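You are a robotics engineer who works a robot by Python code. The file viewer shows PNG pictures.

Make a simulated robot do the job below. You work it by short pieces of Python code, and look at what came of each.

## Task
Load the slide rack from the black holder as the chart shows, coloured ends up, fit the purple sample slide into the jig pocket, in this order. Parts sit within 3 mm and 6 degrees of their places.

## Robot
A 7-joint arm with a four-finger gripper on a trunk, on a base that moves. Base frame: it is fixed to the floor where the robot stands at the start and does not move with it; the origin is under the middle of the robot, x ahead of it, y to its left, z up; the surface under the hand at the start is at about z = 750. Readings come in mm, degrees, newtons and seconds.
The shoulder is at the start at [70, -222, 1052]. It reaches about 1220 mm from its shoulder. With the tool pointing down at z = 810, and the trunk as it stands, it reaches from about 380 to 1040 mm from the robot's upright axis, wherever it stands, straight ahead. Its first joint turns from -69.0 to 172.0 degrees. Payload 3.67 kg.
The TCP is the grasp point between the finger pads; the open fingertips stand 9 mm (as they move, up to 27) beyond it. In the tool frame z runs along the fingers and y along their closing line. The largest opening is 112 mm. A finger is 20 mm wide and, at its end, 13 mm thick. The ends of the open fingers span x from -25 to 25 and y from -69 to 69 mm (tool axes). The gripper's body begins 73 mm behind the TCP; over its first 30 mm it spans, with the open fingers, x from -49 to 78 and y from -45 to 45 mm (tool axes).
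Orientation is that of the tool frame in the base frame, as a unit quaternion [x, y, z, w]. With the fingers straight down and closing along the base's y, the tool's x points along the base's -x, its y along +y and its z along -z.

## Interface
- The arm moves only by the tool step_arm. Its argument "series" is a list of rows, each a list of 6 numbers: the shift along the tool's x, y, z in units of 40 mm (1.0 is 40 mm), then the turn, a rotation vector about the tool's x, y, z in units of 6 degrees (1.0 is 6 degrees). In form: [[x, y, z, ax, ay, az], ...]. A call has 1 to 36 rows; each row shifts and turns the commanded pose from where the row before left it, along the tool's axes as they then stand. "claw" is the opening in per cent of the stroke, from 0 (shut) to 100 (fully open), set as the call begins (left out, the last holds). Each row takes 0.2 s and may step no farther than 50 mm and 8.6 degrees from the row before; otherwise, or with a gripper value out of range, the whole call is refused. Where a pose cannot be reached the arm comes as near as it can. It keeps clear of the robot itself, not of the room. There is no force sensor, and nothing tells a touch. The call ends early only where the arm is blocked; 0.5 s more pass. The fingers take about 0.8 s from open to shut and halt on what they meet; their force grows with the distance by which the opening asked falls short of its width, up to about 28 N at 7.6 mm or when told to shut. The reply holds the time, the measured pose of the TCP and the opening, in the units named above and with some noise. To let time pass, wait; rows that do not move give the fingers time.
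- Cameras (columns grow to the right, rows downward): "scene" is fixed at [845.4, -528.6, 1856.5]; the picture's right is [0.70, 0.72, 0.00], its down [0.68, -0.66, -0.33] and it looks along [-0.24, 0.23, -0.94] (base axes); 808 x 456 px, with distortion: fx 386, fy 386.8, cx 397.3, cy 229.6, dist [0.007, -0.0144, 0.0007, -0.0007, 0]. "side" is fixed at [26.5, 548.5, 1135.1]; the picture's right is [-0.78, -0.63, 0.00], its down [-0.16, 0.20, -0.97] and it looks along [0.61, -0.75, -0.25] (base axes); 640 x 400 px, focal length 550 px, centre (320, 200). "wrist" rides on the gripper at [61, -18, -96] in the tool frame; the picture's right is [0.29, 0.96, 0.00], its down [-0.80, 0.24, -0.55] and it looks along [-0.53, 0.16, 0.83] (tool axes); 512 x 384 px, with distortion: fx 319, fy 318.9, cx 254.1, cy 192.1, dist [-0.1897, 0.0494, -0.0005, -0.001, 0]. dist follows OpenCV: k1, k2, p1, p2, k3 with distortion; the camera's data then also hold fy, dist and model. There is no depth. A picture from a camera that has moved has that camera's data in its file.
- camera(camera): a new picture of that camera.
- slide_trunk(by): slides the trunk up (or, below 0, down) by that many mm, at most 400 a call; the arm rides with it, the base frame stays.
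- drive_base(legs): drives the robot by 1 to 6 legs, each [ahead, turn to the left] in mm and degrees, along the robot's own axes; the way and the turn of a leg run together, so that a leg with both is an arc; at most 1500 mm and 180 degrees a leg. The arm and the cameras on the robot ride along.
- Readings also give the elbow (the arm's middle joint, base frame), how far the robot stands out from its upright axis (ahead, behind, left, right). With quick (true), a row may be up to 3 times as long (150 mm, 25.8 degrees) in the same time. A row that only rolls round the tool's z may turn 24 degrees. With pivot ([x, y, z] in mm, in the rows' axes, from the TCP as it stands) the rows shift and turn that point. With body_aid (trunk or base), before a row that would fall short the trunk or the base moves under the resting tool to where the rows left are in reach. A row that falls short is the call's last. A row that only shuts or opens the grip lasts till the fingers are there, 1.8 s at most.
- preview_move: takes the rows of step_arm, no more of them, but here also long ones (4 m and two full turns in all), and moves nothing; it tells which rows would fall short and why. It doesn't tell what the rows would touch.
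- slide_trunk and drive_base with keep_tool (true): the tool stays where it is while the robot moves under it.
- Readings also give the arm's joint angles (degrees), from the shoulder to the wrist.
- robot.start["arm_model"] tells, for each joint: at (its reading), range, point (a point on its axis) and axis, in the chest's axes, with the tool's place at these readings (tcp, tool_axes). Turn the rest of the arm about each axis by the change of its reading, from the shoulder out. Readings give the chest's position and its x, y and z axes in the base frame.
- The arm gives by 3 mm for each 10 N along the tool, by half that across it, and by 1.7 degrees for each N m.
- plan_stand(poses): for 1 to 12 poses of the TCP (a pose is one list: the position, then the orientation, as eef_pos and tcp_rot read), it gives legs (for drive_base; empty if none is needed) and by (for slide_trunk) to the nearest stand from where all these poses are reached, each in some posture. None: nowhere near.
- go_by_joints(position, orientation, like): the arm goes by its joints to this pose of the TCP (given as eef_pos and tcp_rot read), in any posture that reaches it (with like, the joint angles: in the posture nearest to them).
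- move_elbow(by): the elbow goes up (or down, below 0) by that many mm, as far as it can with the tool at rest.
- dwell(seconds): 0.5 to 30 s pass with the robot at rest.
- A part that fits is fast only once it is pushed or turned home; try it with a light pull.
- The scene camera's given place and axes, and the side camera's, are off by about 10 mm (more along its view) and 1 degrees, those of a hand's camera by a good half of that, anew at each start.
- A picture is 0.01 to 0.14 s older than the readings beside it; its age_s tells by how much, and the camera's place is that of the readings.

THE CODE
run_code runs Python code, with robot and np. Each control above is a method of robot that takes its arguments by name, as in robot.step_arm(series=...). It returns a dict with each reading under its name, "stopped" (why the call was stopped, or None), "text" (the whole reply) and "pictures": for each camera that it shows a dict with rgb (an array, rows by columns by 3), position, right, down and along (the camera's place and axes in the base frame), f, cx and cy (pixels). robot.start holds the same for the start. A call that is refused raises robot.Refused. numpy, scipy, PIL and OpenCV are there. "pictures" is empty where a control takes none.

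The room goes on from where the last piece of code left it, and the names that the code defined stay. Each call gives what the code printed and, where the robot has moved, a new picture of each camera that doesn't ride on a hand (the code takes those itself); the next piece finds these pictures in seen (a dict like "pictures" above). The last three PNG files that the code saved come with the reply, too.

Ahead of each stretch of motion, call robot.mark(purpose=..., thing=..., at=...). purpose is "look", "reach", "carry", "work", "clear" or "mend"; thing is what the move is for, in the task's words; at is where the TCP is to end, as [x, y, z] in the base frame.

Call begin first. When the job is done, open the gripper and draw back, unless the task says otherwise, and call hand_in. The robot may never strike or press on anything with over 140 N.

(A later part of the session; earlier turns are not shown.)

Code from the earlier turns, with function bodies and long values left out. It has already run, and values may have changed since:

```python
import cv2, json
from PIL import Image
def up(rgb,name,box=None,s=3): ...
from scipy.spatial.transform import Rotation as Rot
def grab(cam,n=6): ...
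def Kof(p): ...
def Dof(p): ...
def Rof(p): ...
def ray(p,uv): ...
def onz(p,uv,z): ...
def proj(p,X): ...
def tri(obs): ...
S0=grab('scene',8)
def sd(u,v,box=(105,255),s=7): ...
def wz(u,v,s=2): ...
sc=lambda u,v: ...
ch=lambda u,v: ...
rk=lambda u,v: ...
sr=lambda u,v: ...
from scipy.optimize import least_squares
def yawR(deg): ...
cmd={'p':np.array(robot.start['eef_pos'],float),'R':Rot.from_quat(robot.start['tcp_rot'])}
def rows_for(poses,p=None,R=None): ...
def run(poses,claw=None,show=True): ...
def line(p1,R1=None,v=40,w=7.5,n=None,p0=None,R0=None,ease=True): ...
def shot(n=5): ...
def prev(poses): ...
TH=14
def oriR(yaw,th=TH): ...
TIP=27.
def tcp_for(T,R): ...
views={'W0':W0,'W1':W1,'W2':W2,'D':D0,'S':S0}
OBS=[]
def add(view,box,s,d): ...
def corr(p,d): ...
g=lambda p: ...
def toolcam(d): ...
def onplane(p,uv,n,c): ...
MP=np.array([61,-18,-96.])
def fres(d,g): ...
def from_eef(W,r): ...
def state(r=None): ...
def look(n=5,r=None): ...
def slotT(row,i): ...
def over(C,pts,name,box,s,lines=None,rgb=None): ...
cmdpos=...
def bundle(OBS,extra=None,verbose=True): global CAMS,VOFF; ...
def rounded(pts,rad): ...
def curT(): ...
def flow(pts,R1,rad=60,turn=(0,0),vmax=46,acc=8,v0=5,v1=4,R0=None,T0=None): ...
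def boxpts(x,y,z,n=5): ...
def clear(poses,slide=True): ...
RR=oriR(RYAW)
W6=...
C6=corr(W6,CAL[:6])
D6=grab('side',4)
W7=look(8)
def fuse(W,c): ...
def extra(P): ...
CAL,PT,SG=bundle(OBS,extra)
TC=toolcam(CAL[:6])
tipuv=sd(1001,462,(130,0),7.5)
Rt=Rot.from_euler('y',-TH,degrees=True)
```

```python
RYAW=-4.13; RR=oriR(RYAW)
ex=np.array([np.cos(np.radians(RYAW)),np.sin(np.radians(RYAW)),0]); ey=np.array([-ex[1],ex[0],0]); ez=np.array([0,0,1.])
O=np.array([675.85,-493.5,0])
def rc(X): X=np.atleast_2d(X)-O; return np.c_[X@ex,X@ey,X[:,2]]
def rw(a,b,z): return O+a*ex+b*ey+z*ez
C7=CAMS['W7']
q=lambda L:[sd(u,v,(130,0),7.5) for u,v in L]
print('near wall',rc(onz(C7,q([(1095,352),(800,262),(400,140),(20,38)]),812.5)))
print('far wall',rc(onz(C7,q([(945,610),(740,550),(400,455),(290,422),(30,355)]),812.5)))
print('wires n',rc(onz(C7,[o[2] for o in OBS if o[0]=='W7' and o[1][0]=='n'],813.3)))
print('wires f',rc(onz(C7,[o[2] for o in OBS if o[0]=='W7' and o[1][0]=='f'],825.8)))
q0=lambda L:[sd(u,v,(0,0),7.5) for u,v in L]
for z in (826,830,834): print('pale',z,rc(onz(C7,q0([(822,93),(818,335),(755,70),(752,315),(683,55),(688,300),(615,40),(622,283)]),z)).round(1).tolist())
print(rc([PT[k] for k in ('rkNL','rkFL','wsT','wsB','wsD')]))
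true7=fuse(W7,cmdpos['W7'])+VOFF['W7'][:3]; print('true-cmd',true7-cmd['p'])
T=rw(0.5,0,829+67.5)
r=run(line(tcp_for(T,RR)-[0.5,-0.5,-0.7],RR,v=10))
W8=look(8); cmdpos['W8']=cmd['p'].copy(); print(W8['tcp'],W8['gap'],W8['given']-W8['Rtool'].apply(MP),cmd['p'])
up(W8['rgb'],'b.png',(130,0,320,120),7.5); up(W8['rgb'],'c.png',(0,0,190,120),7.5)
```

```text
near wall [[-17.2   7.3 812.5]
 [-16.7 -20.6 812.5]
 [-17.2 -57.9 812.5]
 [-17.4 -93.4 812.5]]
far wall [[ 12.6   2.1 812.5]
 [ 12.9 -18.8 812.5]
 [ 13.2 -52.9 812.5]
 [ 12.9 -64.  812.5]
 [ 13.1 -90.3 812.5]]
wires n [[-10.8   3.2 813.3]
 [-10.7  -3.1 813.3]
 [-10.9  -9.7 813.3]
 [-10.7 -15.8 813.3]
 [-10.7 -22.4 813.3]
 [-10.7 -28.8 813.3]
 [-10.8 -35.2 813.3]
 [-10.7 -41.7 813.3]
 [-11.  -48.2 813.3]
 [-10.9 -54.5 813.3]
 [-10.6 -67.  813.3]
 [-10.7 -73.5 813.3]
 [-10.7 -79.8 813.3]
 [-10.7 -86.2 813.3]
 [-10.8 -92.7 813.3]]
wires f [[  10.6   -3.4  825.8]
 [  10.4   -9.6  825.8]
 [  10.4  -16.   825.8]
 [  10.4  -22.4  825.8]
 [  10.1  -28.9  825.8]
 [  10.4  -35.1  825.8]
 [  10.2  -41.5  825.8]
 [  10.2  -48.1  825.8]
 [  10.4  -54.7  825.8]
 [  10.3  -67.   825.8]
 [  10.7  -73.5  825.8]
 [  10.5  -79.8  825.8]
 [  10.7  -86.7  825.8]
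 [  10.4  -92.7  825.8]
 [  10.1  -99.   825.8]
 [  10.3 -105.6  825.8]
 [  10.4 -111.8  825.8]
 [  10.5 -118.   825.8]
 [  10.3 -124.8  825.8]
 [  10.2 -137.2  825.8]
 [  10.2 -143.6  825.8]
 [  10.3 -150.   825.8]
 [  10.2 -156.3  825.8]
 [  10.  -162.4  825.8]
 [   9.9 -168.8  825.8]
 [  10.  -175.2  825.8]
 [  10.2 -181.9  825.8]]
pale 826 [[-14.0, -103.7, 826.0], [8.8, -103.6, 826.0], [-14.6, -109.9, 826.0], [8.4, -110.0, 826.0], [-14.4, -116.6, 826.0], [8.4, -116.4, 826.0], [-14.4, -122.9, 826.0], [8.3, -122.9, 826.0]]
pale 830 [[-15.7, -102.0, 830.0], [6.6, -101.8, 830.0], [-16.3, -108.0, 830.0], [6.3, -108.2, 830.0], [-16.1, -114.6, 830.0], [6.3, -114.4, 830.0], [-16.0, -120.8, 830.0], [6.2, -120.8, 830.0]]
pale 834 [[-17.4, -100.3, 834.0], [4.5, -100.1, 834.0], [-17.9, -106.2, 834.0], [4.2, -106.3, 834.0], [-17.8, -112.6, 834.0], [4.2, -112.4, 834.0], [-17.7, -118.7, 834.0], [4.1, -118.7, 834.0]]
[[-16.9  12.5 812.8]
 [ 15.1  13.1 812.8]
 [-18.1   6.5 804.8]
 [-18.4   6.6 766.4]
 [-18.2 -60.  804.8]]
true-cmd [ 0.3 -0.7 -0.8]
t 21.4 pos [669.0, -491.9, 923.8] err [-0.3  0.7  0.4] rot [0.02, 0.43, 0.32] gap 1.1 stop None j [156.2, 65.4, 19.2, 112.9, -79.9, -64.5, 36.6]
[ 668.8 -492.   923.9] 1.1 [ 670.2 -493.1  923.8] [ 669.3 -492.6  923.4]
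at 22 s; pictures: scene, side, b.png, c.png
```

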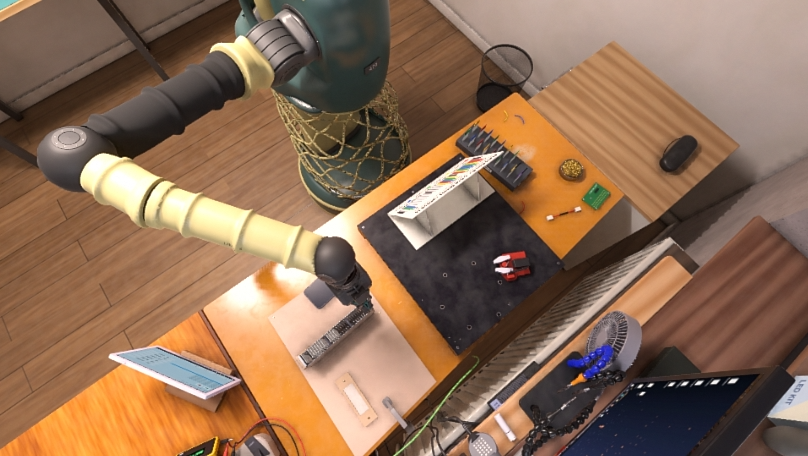

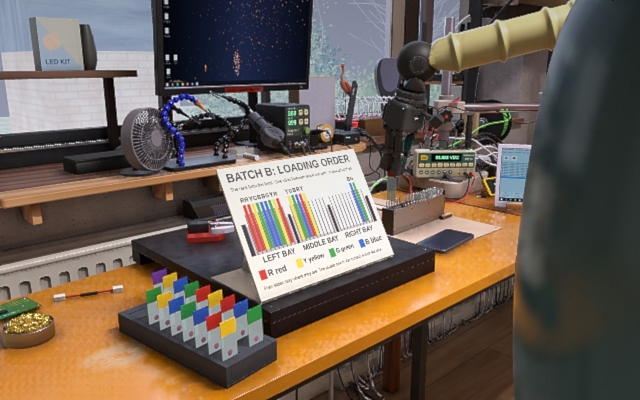

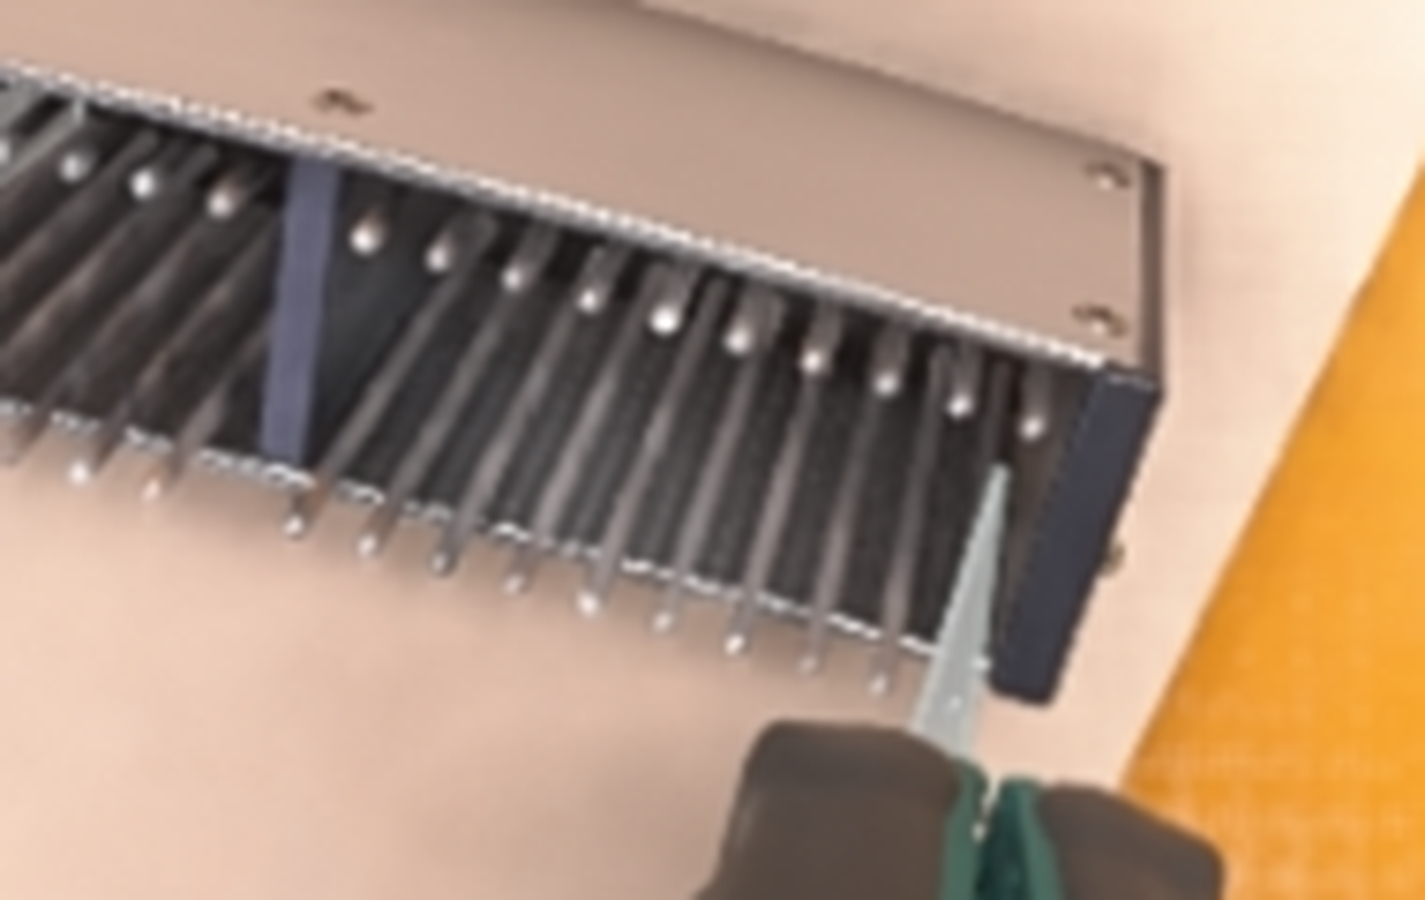

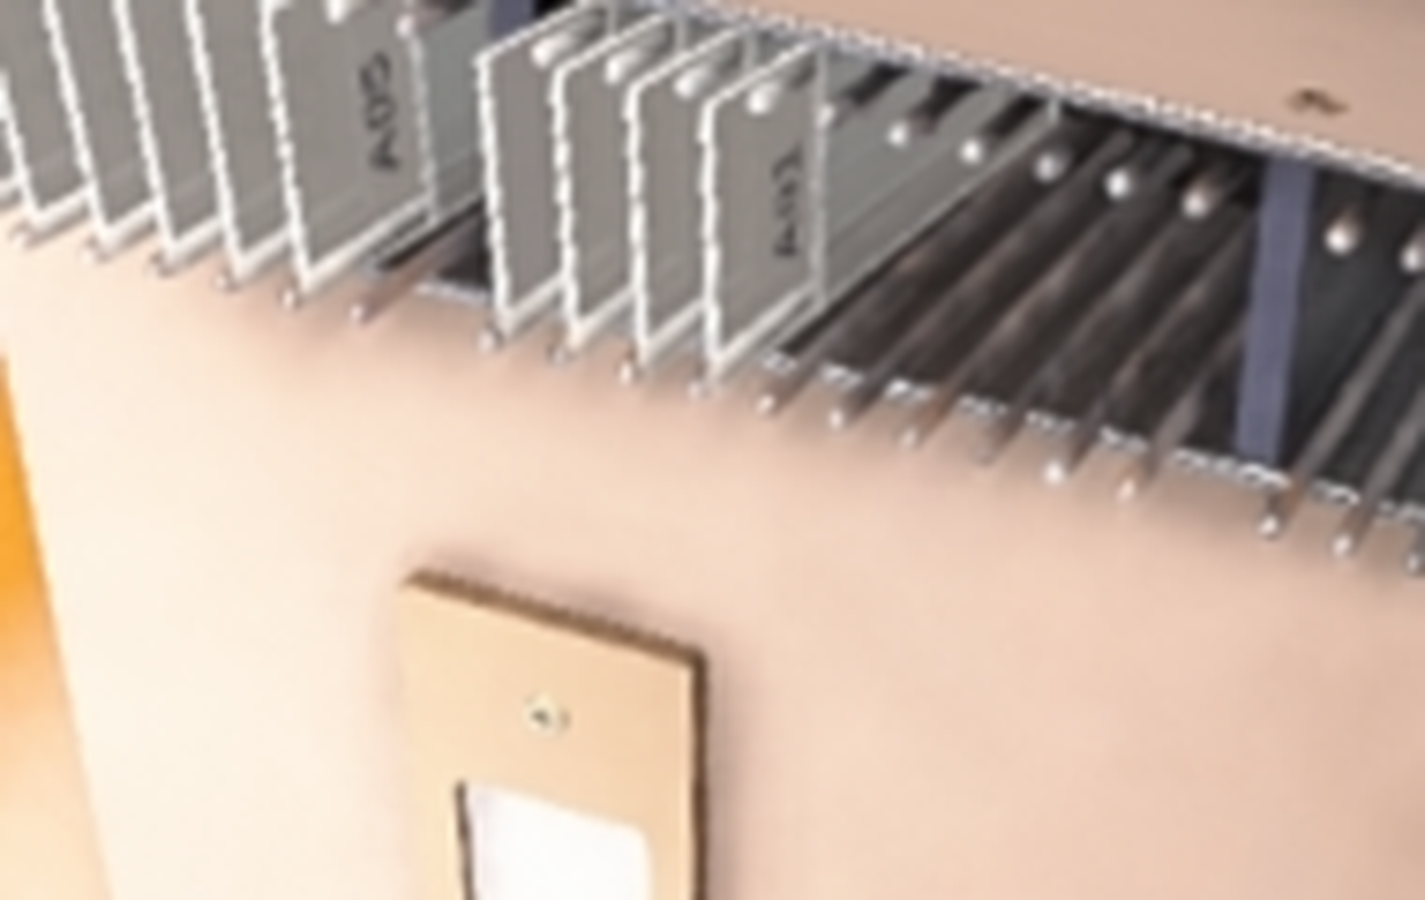

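```python
q=dict(W8); q['position']=fuse(W8,cmdpos['W8'])+W8['Rtool'].apply(MP); views['W8']=q
add('W8',(130,0),7.5,dict(n0=(1032,426),n1=(959,404),n2=(886,381),n3=(814,359),n4=(739,339),n5=(665,317),n6=(590,297),n7=(514,276),n8=(438,256),n9=(365,238),n10=(221,201),n11=(145,183),n12=(72,165),
 f1=(879,684),f2=(809,663),f3=(735,643),f4=(662,621),f5=(589,602),f6=(515,583),f7=(440,561),f8=(368,544),f9=(294,524),f10=(153,489),f11=(79,472),rkFL=(1051,708),rkNL=(1166,385),rkNLb=(1167,163),wsT=(1100,320),wsB=(1107,174),wsD=(342,102),divF=(281,462)))
add('W8',(0,0),7.5,dict(n13=(973,149),n14=(900,132),f13=(911,437),f14=(838,418),f15=(765,403),f17=(627,370),f18=(560,354),f19=(489,340),f20=(358,312),f21=(290,298),f22=(225,281),f23=(160,265),f24=(93,250),f25=(22,235),js1=(545,716),pkNR=(458,784),p1=(708,105),p2=(633,92),p3=(558,76),p4=(483,60)))
add('W7',(0,0),7.5,dict(p1=(820,93),p2=(752,73),p3=(683,57),p4=(615,40)))
def extra2(P):
    z=np.array([P[k][2] for k in ('p1','p2','p3','p4')]); return np.r_[extra(P),(z-z.mean())/0.3]
CAL,PT,SG=bundle(OBS,extra2)
for k in ('n0','n1','n9','n14','f1','f9','f14','f25','rkNL','rkFL','rkNLb','wsT','wsD','divF','p1','p2','p3','p4'): print(k,rc(PT[k])[0],SG[k])
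TC=toolcam(CAL[:6])
def tool_from_cam(C):
    R=Rof(C)@Rof(TC).T; return C['position']-R@TC['position'],Rot.from_matrix(R)
p8,R8=tool_from_cam(CAMS['W8'])
corner=onplane(TC,sd(1001,462,(130,0),7.5),[0,0,1],89.5)[0]
print(corner,'corner',rc(p8+R8.apply(corner)),'tips',rc(p8+R8.apply([0,0,TIP])),'true-cmd',p8-cmd['p'],np.degrees((R8*RR.inv()).as_rotvec()).round(2).tolist())
C8=CAMS['W8'];q=lambda L:[sd(u,v,(130,0),7.5) for u,v in L]
print('near wall',rc(onz(C8,q([(1095,360),(800,275),(500,196),(20,72)]),812.5)))
print('far wall',rc(onz(C8,q([(925,650),(640,568),(420,512),(280,474),(70,421)]),812.5)))
```

```text
wrist [4.03, 3.43, -6.91, -0.02, -0.54, 0.2] +- [0.28, 0.46, 0.65, 0.09, 0.09, 0.07] [  63.1  -14.4 -103.7]
side [-3.35, -3.97, -2.8, 0.41, -0.32, -0.2]
scene [-5.88, 9.18, 5.39, 0.17, 0.04, 1.18]
fing [ 24.6   5.    8.9 -35.6  25.1  20.  -20.1  24.8  28.5 -75.8]
D rms 0.44 [] 
S rms 0.45 [('plugB', 1.2)] 
W0 rms 0.4 [] [-0.07, -1.01, -0.28, -0.02, -0.01, 0.01]
W1 rms 0.3 [] [-0.32, -0.54, -0.5, 0.01, -0.03, -0.03]
W2 rms 0.19 [] [0.05, 0.5, 0.24, 0.01, -0.0, 0.01]
W3 rms 0.22 [] [0.35, 0.65, -0.43, 0.02, 0.01, -0.01]
W4 rms 0.26 [] [0.85, 0.11, 1.5, -0.04, -0.0, -0.03]
W6 rms 0.23 [] [-0.61, 0.47, -0.3, 0.01, 0.07, 0.0]
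W7 rms 0.22 [] [-0.27, -0.37, 0.38, -0.03, -0.02, -0.02]
W8 rms 0.17 [] [0.02, 0.19, -0.2, 0.02, -0.02, 0.01]
n0 [-10.5   3.2 813.2] [0.9 0.6 1.7]
n1 [-10.5  -3.2 813.2] [0.9 0.7 1.7]
n9 [-10.6 -54.6 813.2] [0.9 0.8 1.7]
n14 [-10.6 -92.9 813.2] [0.9 1.  1.7]
f1 [ 10.8  -3.4 825.3] [0.9 0.7 1.6]
f9 [ 10.6 -54.7 825.4] [1.  0.8 1.6]
f14 [ 10.6 -92.9 825.4] [1.  1.  1.6]
f25 [  10.3 -169.4  825.4] [1.  1.4 1.6]
rkNL [-17.   12.6 812.7] [0.8 0.6 1.4]
rkFL [ 15.2  13.  812.7] [0.8 0.6 1.4]
rkNLb [-17.6  12.8 753.1] [0.8 0.7 1.8]
wsT [-18.1   6.5 804.9] [0.8 0.7 1.6]
wsD [-18.2 -60.  804.8] [0.8 0.8 1.6]
divF [ 14.2 -60.4 808.2] [1.4 1.  2.7]
p1 [ -13.4 -104.9  823.9] [1.4 1.7 3.1]
p2 [ -13.4 -111.2  823.9] [1.3 1.7 3.1]
p3 [ -13.4 -117.7  823.9] [1.3 1.8 3.1]
p4 [ -13.4 -124.2  823.9] [1.3 1.9 3.1]
[29.3 -0.2 89.5] corner [[-13.9   0.3 829.9]] tips [[ -0.2   0.7 897.6]] true-cmd [-0.1  0.2  0.4] [-0.08, 0.29, 0.08]
near wall [[-17.5   6.4 812.5]
 [-17.1 -18.9 812.5]
 [-16.8 -44.3 812.5]
 [-17.2 -85.2 812.5]]
far wall [[ 13.3   0.4 812.5]
 [ 13.1 -26.3 812.5]
 [ 13.4 -46.5 812.5]
 [ 13.2 -59.4 812.5]
 [ 13.1 -78.9 812.5]]
at 22 s; pictures: none, as the robot has not moved
```

```python
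r=run(line(cmd['p']+0.3*ex-0.3*ey-23*ez,RR,v=8))
W9=look(8); cmdpos['W9']=cmd['p'].copy(); print(W9['tcp'],W9['gap'],W9['given']-W9['Rtool'].apply(MP),cmd['p'])
up(W9['rgb'],'b.png',(130,0,320,120),7.5); up(W9['rgb'],'c.png',(0,0,190,120),7.5)
```

```text
t 23.1 pos [670.0, -491.6, 901.7] err [0.4 1.3 1.3] rot [-0.07, 0.21, 0.08] gap 1.1 stop None j [154.3, 65.8, 19.1, 113.3, -81.6, -62.9, 37.4]
[ 669.9 -491.7  901.9] 1.1 [ 670.8 -493.8  901.5] [ 669.6 -492.9  900.4]
at 24 s; pictures: scene, side, b.png, c.png
```

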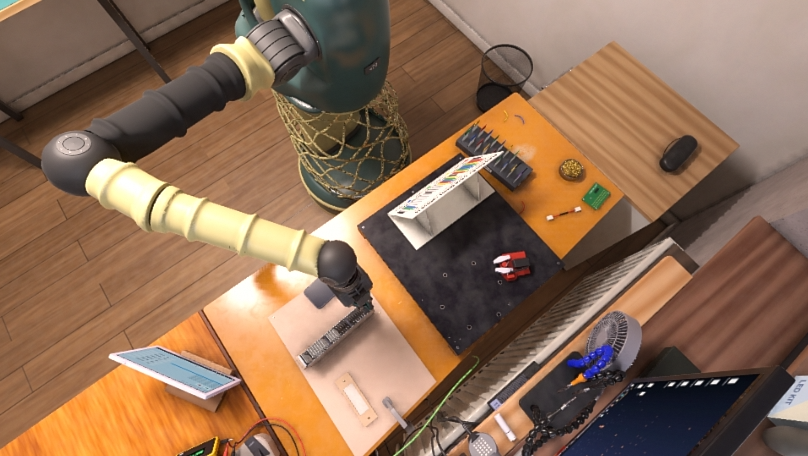

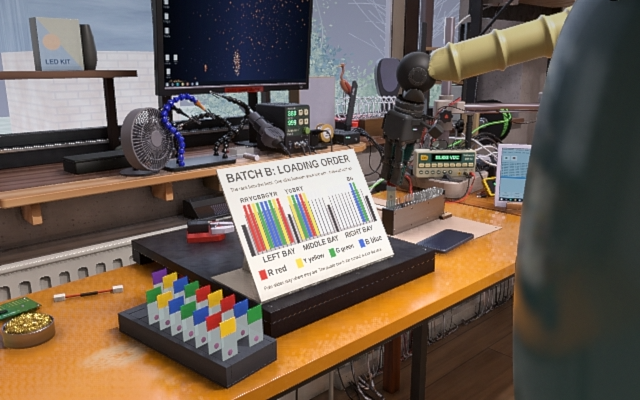

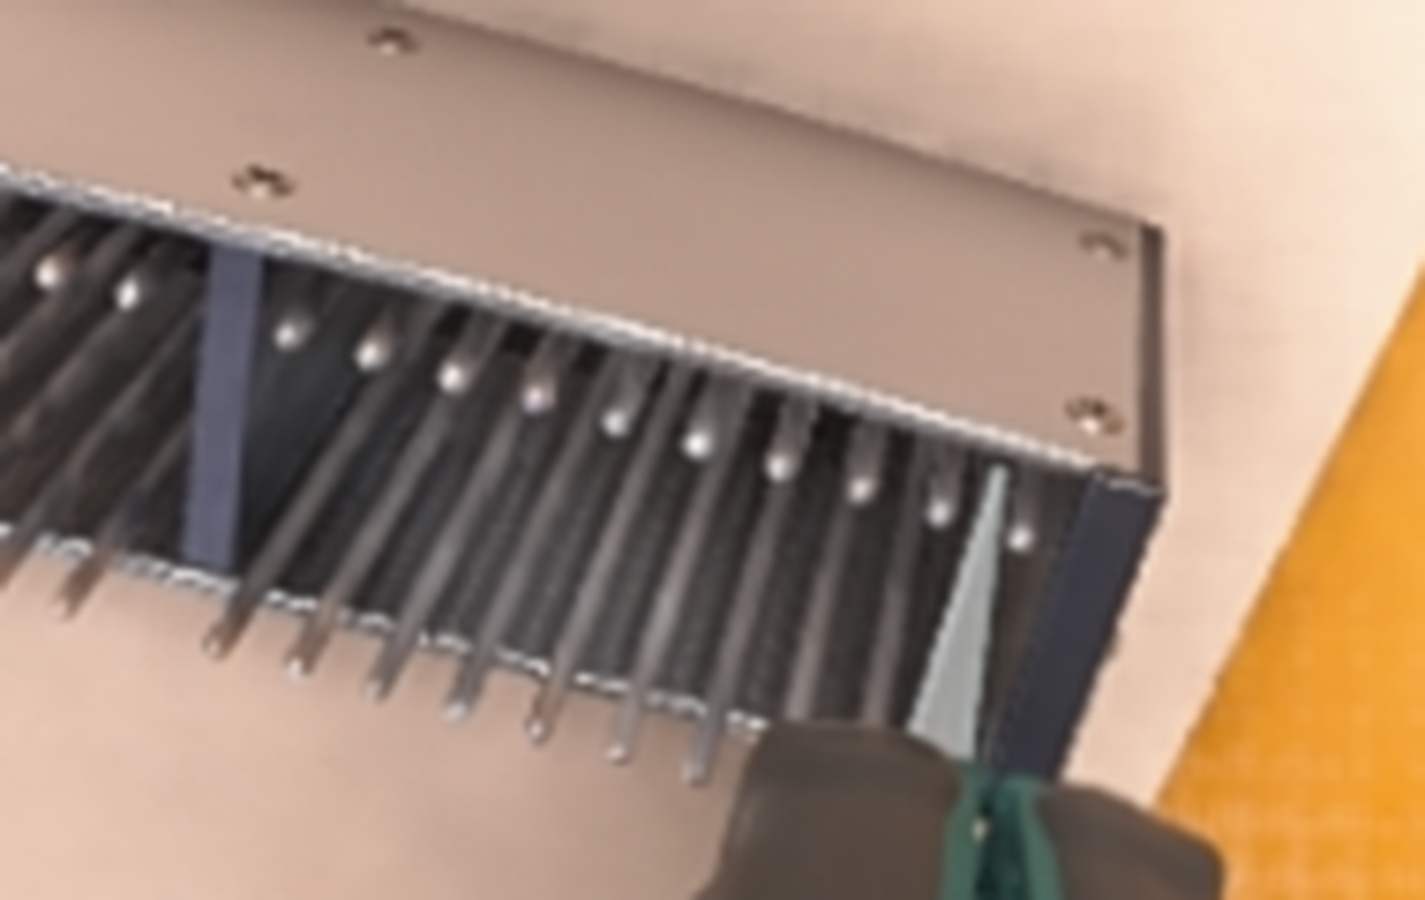

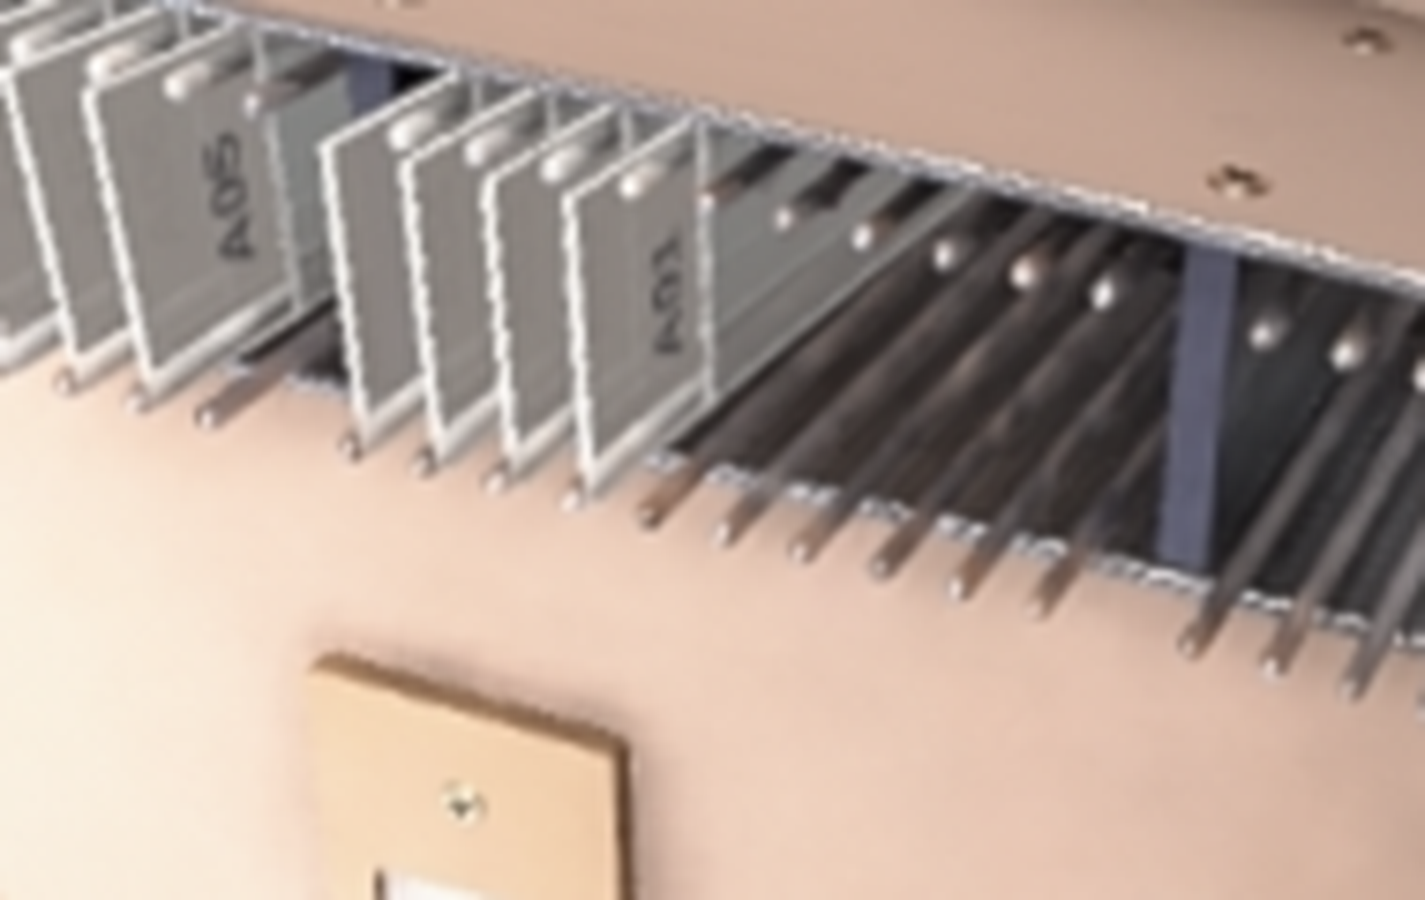

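```python
q=dict(W9); q['position']=fuse(W9,cmdpos['W9'])+W9['Rtool'].apply(MP); views['W9']=q
add('W9',(130,0),7.5,dict(n0=(1020,537),n1=(939,511),n2=(860,487),n3=(779,464),n4=(698,442),n5=(616,420),n6=(536,396),n7=(453,374),n8=(371,353),n9=(288,333),n10=(128,293),n11=(49,272),
 f3=(694,775),f4=(617,752),f5=(536,730),f6=(457,710),f7=(376,687),f8=(296,665),f9=(214,644),f10=(62,606),rkNL=(1166,494),rkNLb=(1165,230),wsT=(1093,413),wsB=(1104,243),wsD=(264,182),divF=(208,567)))
add('W9',(0,0),7.5,dict(n12=(945,254),n13=(864,235),n14=(785,217),f11=(957,587),f12=(880,567),f13=(798,549),f14=(722,532),f15=(648,515),f16=(571,498),f17=(497,481),f18=(424,461),f19=(350,444),f20=(205,415),f21=(135,399),f22=(63,381),js1=(461,805),pkNR=(377,872),p1=(570,200),p2=(488,180),p3=(405,163),p4=(326,147)))
CAL,PT,SG=bundle(OBS,extra2,verbose=False)
for k in ('n0','n9','f1','f9','f20','rkNL','rkFL','rkNLb','divF','p1','p2','p3','p4','L7a'): print(k,rc(PT[k])[0],SG[k])
TC=toolcam(CAL[:6])
p9,R9=tool_from_cam(CAMS['W9'])
tip9=rc(p9+R9.apply([0,0,TIP]))[0]
print('corner',rc(p9+R9.apply(corner)),'tips',tip9,'true-cmd',p9-cmd['p'])
r=run(line(cmd['p']-0.4*ey-(tip9[2]-827)*ez,RR,v=14))
W10=look(6); cmdpos['W10']=cmd['p'].copy(); print(W10['tcp'],W10['gap'],W10['given']-W10['Rtool'].apply(MP),cmd['p'])
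up(W10['rgb'],'b.png',(0,0,360,230),4); up(grab('side',4)['rgb'],'a.png',(372,158,456,242),12)
```

```text
n0 [-10.5   3.1 813.4] [0.8 0.6 1.5]
n9 [-10.6 -54.7 813.5] [0.8 0.7 1.5]
f1 [ 11.1  -3.5 824.9] [0.8 0.6 1.4]
f9 [ 10.9 -55.  825. ] [0.9 0.7 1.4]
f20 [  10.9 -137.9  825. ] [0.9 1.1 1.4]
rkNL [-16.9  12.6 812.5] [0.7 0.6 1.3]
rkFL [ 15.3  12.9 812.5] [0.8 0.6 1.3]
rkNLb [-17.4  12.7 752.8] [0.7 0.6 1.7]
divF [ 14.6 -60.6 807.6] [1.2 0.8 2.2]
p1 [ -13.6 -104.6  824.6] [0.9 1.1 1.8]
p2 [ -13.7 -111.   824.6] [0.9 1.1 1.8]
p3 [ -13.7 -117.5  824.6] [0.9 1.2 1.8]
p4 [ -13.6 -123.9  824.6] [0.9 1.2 1.8]
L7a [-28.7 648.3 827.4] [0.5 0.6 1. ]
corner [[-13.4   0.3 807.8]] tips [  0.2   0.7 875.5] true-cmd [0.  0.5 1.3]
t 24.9 pos [670.6, -494.5, 854.4] err [ 1.  -1.2  2.5] rot [-0.08, 0.32, 0.19] gap 1.1 stop None j [150.1, 66.0, 18.3, 113.5, -84.8, -58.8, 38.9]
[ 670.6 -494.1  854.5] 1.1 [ 671.7 -496.1  853.6] [ 669.6 -493.3  851.9]
at 25 s; pictures: scene, side, b.png, a.png
```

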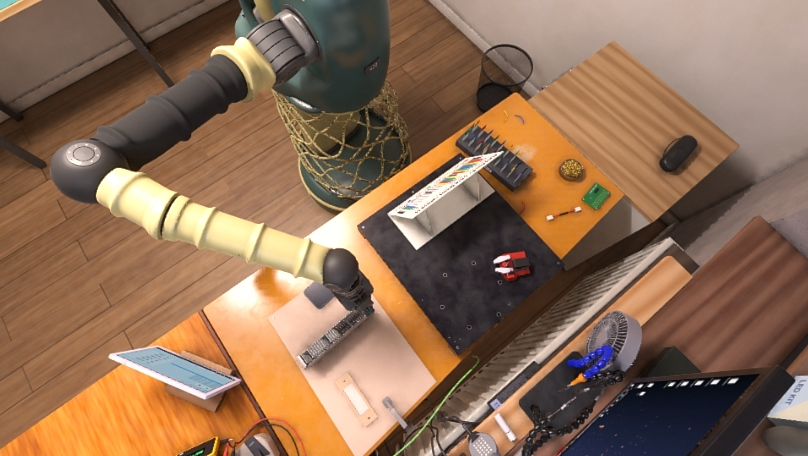

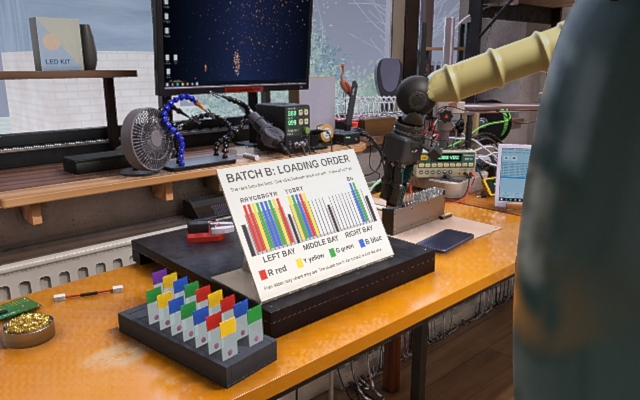

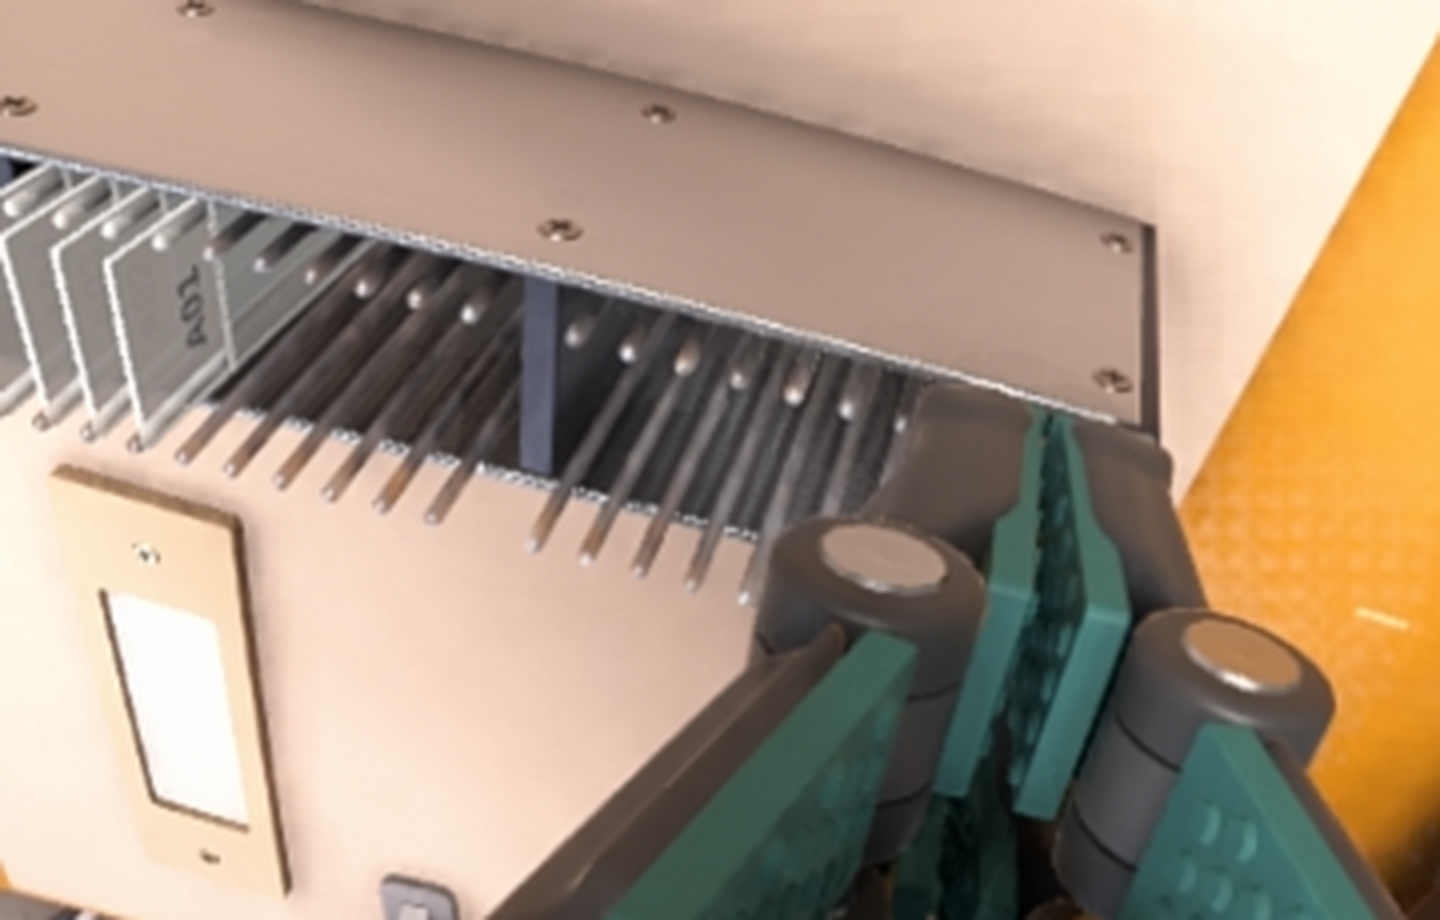

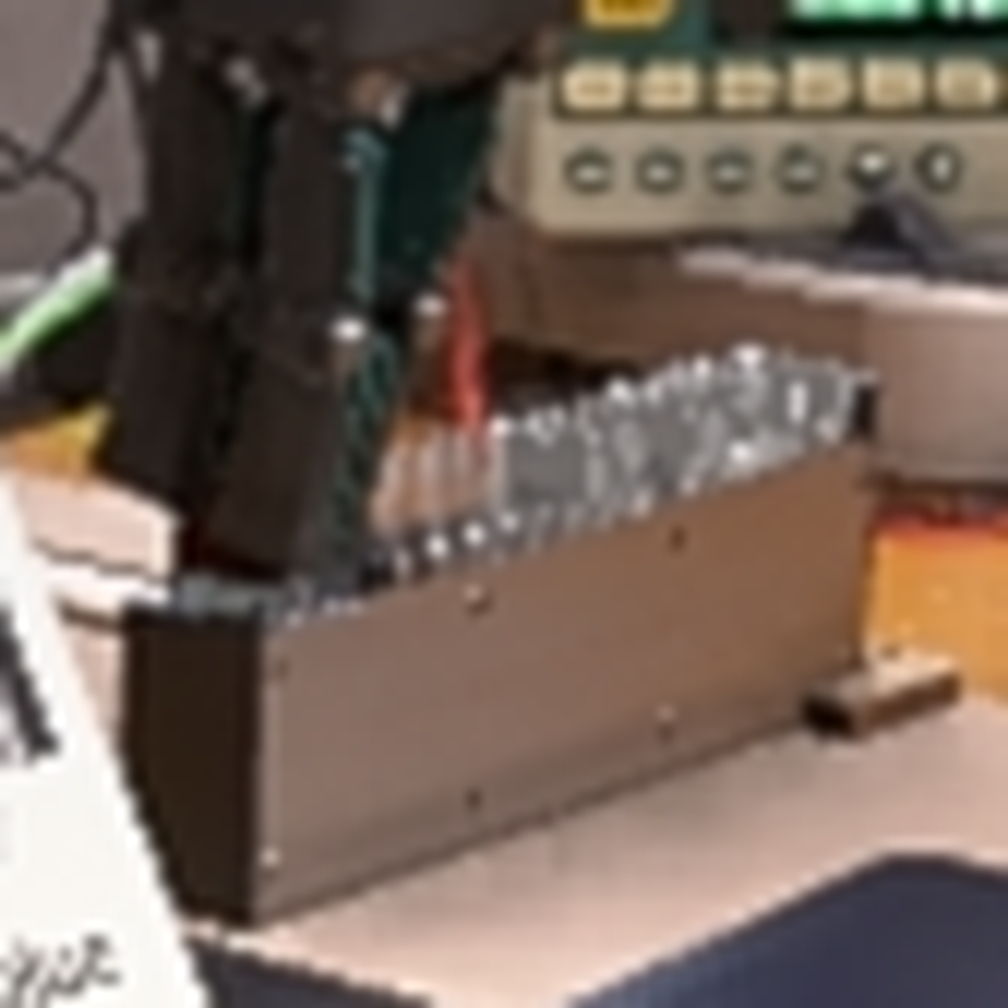

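```python
q=dict(W10); q['position']=fuse(W10,cmdpos['W10'])+W10['Rtool'].apply(MP); views['W10']=q
add('W10',(0,0),4,dict(n4=(847,408),n5=(793,394),n6=(738,379),n7=(683,366),n8=(627,351),n9=(574,339),n10=(470,312),n11=(416,298),n12=(363,286),n13=(312,275),n14=(261,264),
 f5=(744,598),f6=(692,584),f7=(638,571),f8=(586,558),f9=(533,546),f10=(431,519),f11=(380,507),f12=(330,494),f13=(281,482),f14=(230,470),f15=(183,457),f16=(136,445),f17=(88,434),f18=(40,422),wsT=(1113,381),wsB=(1116,241),wsD=(560,230),wsDb=(658,113),rkNLb=(1157,226),divF=(535,472),js1=(146,553),js2=(209,857),pkNR=(101,591),p1=(108,266),p2=(55,252),scr1=(1382,617)))
add('W9',(130,0),7.5,dict(wsDb=(393,41)))
add('D',(372,178),16,dict(wsDb=(631,744)))
CAL,PT,SG=bundle(OBS,extra2,verbose=False)
for k in ('n0','n9','f1','f9','f20','rkNL','rkFL','rkNLb','divF','p1','p2','p3','p4','js1','js2','pkNR','matNR'): print(k,rc(PT[k])[0],SG[k])
TC=toolcam(CAL[:6]); print(CAL[:6].round(2).tolist(),PT['L7a'])
for v in ('W6','W7','W8','W9','W10'):
    p,R=tool_from_cam(CAMS[v]); W=views[v]; print(v,'tips',rc(p+R.apply([0,0,TIP]))[0],'true-cmd',p-cmdpos[v],'true-eef',p-W['tcp'],'true-given',p-(W['given']-W['Rtool'].apply(MP)))
robot.mark(purpose='clear',thing='red slide in left bay slot 1',at=(cmd['p']+[0,0,40]).round(1).tolist())
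r=run([(cmd['p'].copy(),RR)],claw=8)
W11=look(6); print(W11['gap'])
up(W11['rgb'],'b.png',(150,40,360,200),6)
```

```text
n0 [-11.    3.  814.6] [0.7 0.5 1.2]
n9 [-11.1 -54.4 814.8] [0.7 0.6 1.2]
f1 [ 10.3  -3.5 826.4] [0.7 0.5 1.2]
f9 [ 10.1 -54.6 826.6] [0.7 0.6 1.2]
f20 [  10.1 -137.   826.4] [0.8 0.9 1.2]
rkNL [-17.   12.6 812.7] [0.6 0.5 1.3]
rkFL [ 15.2  12.9 812.6] [0.7 0.5 1.3]
rkNLb [-17.3  12.8 752.3] [0.7 0.5 1.5]
divF [ 14.1 -60.5 808.5] [0.8 0.6 1.4]
p1 [ -14.2 -103.8  826.3] [0.7 0.8 1.2]
p2 [ -14.4 -110.2  826.3] [0.7 0.8 1.2]
p3 [ -14.3 -116.6  826.3] [0.7 0.8 1.2]
p4 [ -14.3 -122.9  826.3] [0.7 0.9 1.2]
js1 [ 101.5 -164.6  756.2] [1.1 1.  1.4]
js2 [ 210.9 -171.7  756.2] [1.5 1.1 1.4]
pkNR [ 117.4 -179.9  755.1] [1.5 1.4 1.9]
matNR [-167.1 -224.3  752.1] [1.4 1.8 1.6]
[4.05, 3.53, -6.93, 0.01, -0.55, 0.18] [693.9 155.2 827.3]
W6 tips [ -5.6  37.5 975.6] true-cmd [ 1.1 -0.6  0.6] true-eef [-1.5  0.8 -0.8] true-given [-1.9  1.2 -0.2]
W7 tips [ -6.5   0.  917.1] true-cmd [ 0.4 -0.9 -0.9] true-eef [ 0.  -0.5  0.1] true-given [-1.1  0.4  2.6]
W8 tips [ -0.1   0.6 897.6] true-cmd [0.  0.1 0.5] true-eef [ 0.6 -0.4 -0. ] true-given [-0.8  0.7  0.1]
W9 tips [  0.2   0.7 875.7] true-cmd [0.1 0.5 1.5] true-eef [-0.2 -0.6  0. ] true-given [-1.1  1.5  0.4]
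W10 tips [  0.9  -1.3 827.7] true-cmd [ 0.6 -1.1  2. ] true-eef [-0.4 -0.3 -0.6] true-given [-1.5  1.7  0.3]
t 26.3 pos [670.8, -493.8, 854.0] err [ 1.2 -0.5  2.1] rot [0.04, 0.2, 0.09] gap 8.0 stop None j [150.1, 66.0, 18.3, 113.5, -84.8, -58.7, 38.9]
8.0
at 27 s; pictures: scene, side, b.png
```

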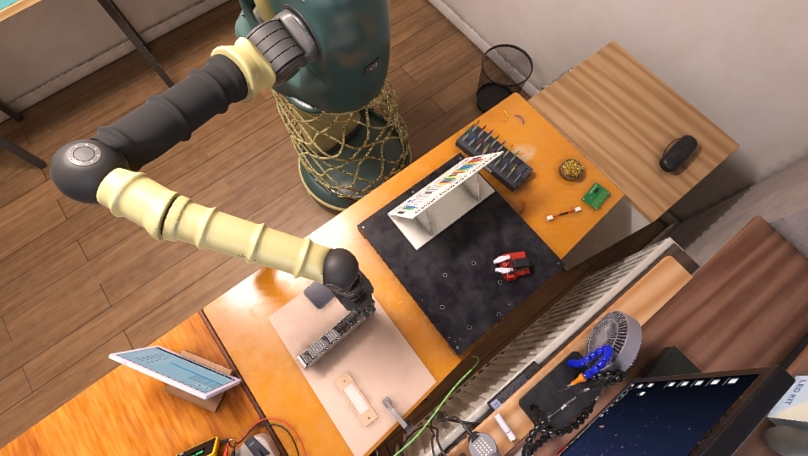

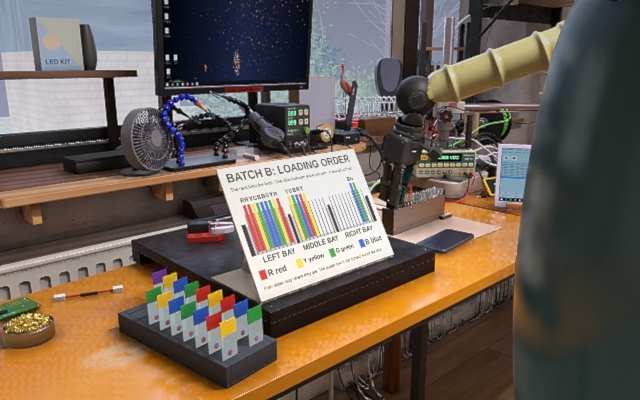

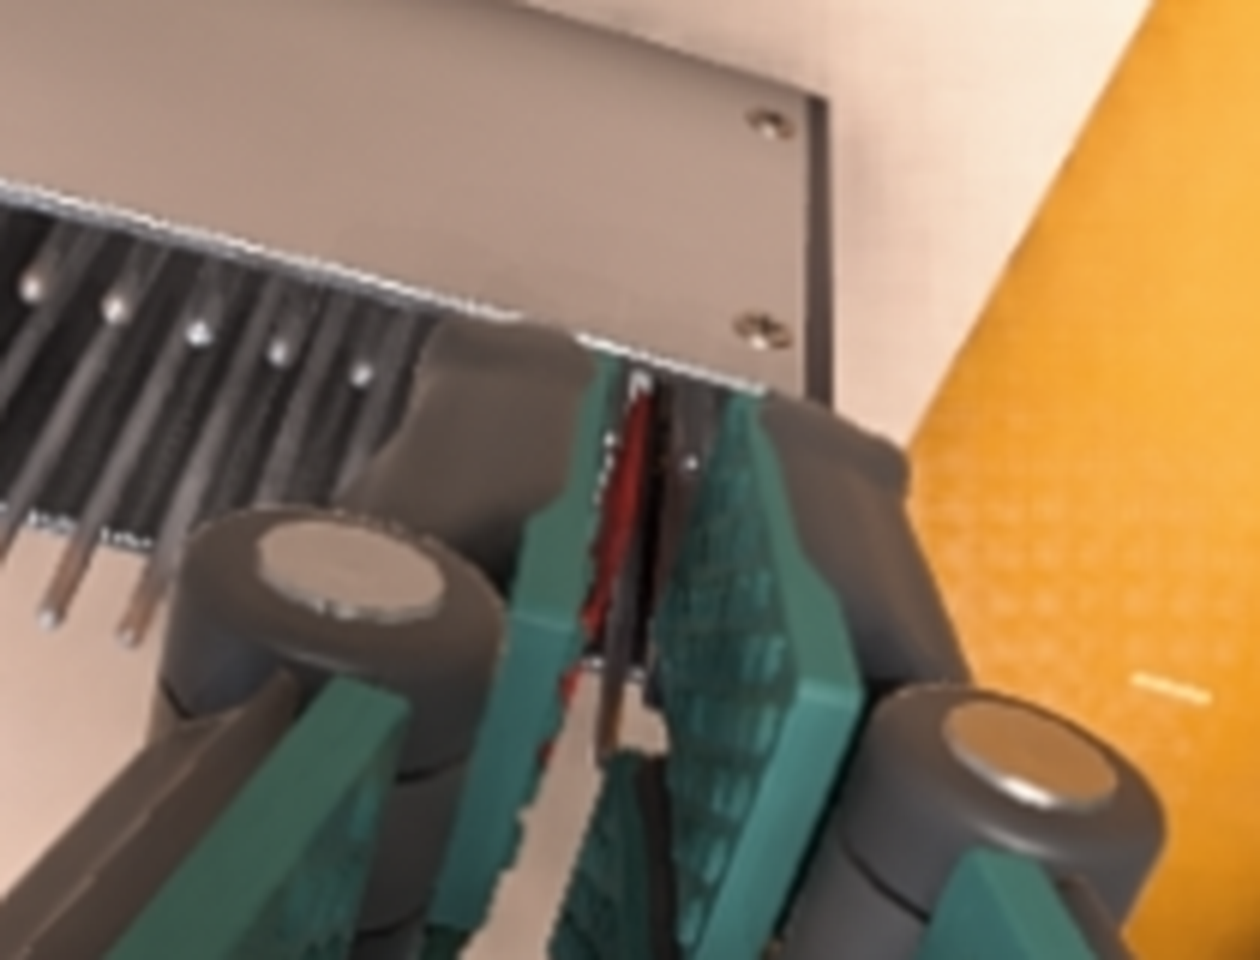

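```python
from scipy.ndimage import gaussian_filter, map_coordinates
def wire_b(j,m): return 3.0-6.39*m-70.03*j
WN=np.array([rw(-11.05,wire_b(j,m),814.7) for j in range(3) for m in range(10+(j==2))])
WF=np.array([rw(10.2,wire_b(j,m),826.5) for j in range(3) for m in range(10+(j==2))])
def slot_b(j,s): return wire_b(j,s-0.5)-0.1
def readpose(W): return 0.5*(W['tcp']+W['given']-W['Rtool'].apply(MP)+np.array([-0.8,0.8,0.8]))
def camat(W,p,R=None):
    R=W['Rtool'] if R is None else R
    q=dict(W); q['position']=p+R.apply(TC['position']); M=R.as_matrix()@Rof(TC); q['right'],q['down'],q['along']=M.T; return q
fmask=np.zeros((384,512),np.uint8)
cv2.fillPoly(fmask,[np.array([[228,94],[248,92],[259,56],[268,56],[264,100],[296,108],[340,170],[400,384],[100,384],[100,240],[186,140],[200,124],[222,118]],np.int32)],1)
def locate_rack(W,p0,verbose=False):
    g=W['rgb'].astype(float).mean(2); d=gaussian_filter(g,0.8)-gaussian_filter(g,1.8)
    P=np.r_[WN,WF]; isn=np.r_[np.ones(len(WN),bool),np.zeros(len(WF),bool)]
    C=camat(W,p0); uv=proj(C,P); dep=(P-C['position'])@C['along']
    ok=(uv[:,0]>8)&(uv[:,0]<503)&(uv[:,1]>5)&(uv[:,1]<300)&(dep>50)&(np.linalg.norm(P-C['position'],axis=1)<dep*1.45)
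    ok[ok]&=fmask[uv[ok,1].astype(int),uv[ok,0].astype(int)]==0
    P=P[ok];isn=isn[ok];uv=uv[ok]
    J=np.stack([(proj(camat(W,p0+e),P)-uv) for e in np.eye(3)],-1)
    gr=np.array(np.meshgrid(*[np.arange(-2.4,2.41,0.2)]*2,np.arange(-3,3.1,0.3),indexing='ij')).reshape(3,-1)
    U=uv[:,:,None]+J@gr
    sc_=np.tanh(map_coordinates(d,[U[:,1],U[:,0]],order=1)/15).sum(0)-0.5*(gr**2).sum(0)*0.5
    x=gr[:,sc_.argmax()]
    u0=uv+J@x; dd=np.array(np.meshgrid(np.arange(-1.5,1.51,.1),np.arange(-1.5,1.51,.1))).reshape(2,-1)
    V=map_coordinates(d,[u0[:,1,None]+dd[1],u0[:,0,None]+dd[0]],order=3); k=V.argmax(1); m=u0+dd[:,k].T
    good=(V.max(1)>4)&(np.abs(dd[:,k]).max(0)<1.45)
    s=least_squares(lambda x:np.r_[((uv+J@x-m)[good]/0.35).ravel(),x/0.8],x,loss='cauchy')
    e=np.linalg.norm((uv+J@s.x-m)[good],axis=1)
    info=dict(n=int((e<0.7).sum()),of=len(P),med=round(float(np.median(e)),2),m=m[good])
    return p0+s.x,info
Rti=Rot.from_euler('y',TH,degrees=True)
def slide_pts(du,dy,dep=0,rot=0):
    # slide outline in the tool frame: near-bottom, far-bottom, far-top, near-top
    L=np.array([[13.3,0,67.7],[-11.7,0,67.7],[-11.7,0,-7.3],[13.3,0,-7.3]])+[du,0,dep]
    L=Rot.from_euler('y',rot,degrees=True).apply(L); L[:,1]=dy*np.clip(L[:,2]/67.7,0,2)
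    return np.array([0,0,TIP])+Rti.apply(L)
def slide_poly(du,dy,dep=0):
    S=slide_pts(du,dy,dep); uv=proj(TC,np.r_[S-[0,.55,0],S+[0,.55,0]]); return cv2.convexHull(uv.astype(np.float32))[:,0]
def locate_slide(W,dep=0):
    x0,y0,x1,y1=250,50,274,80
    g=W['rgb'].astype(float)[y0:y1,x0:x1]; g=np.minimum(g.min(2),175); g=g-g.mean(); g/=np.linalg.norm(g)
    def sc(du,dy):
        m=np.zeros(((y1-y0)*8,(x1-x0)*8),np.uint8)
        cv2.fillPoly(m,[np.round(((slide_poly(du,dy,dep)-[x0,y0]+.5)*8-.5)*16).astype(np.int32)],255,shift=4)
        m=gaussian_filter(cv2.resize(m,(x1-x0,y1-y0),interpolation=cv2.INTER_AREA).astype(float),0.6); m-=m.mean(); return (m*g).sum()/(np.linalg.norm(m)+1e-9)
    best=max((sc(a,b),a,b) for a in np.arange(-4,4.1,.5) for b in np.arange(-2.4,2.41,.3))
    best=max((sc(a,b),a,b) for a in best[1]+np.arange(-.5,.51,.1) for b in best[2]+np.arange(-.3,.31,.05))
    return best
for v in ('W7','W8','W9','W10'):
    W=views[v]; p0=readpose(W); p,info=locate_rack(W,p0); pt,Rt_=tool_from_cam(CAMS[v])
    print(v,'read-true',p0-pt,'loc-true',(p-pt).round(2).tolist(),info['n'],info['of'],info['med'],np.round(locate_slide(W),2).tolist())
def show(W,p,info,sl,name,dep=0,box=(130,0,340,130),s=6.5):
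    C=camat(W,p); im=Image.fromarray(W['rgb']).crop(box); im=np.array(im.resize((int(im.width*s),int(im.height*s)),Image.LANCZOS))
    tp=lambda uv:np.round((np.array(uv)-box[:2]+.5)*s-.5).astype(np.int32)
    for u in tp(proj(C,np.r_[WN,WF])):
        if abs(u).max()<5000: cv2.circle(im,tuple(map(int,u)),11,(255,0,255),1,cv2.LINE_AA)
    if sl is not None: cv2.polylines(im,[tp(slide_poly(sl[1],sl[2],dep))],True,(0,255,255),1,cv2.LINE_AA)
    Image.fromarray(im).save(name)
p,info=locate_rack(W8,readpose(W8)); show(W8,p,info,locate_slide(W8),'a.png')
```

```text
W7 read-true [ 0.2  0.5 -1. ] loc-true [0.11, -0.07, -0.17] 38 43 0.26 [0.83, -0.6, -0.2]
W8 read-true [-0.3  0.3  0.4] loc-true [-0.13, 0.1, 0.04] 36 42 0.28 [0.83, -0.4, -0.25]
W9 read-true [ 0.3 -0.   0.2] loc-true [-0.23, 0.03, 0.19] 28 39 0.34 [0.38, -1.7, -0.1]
W10 read-true [ 0.5 -0.3  0.6] loc-true [-0.12, 0.13, 0.05] 18 28 0.37 [0.25, 2.8, 0.55]
at 27 s; pictures: a.png
```

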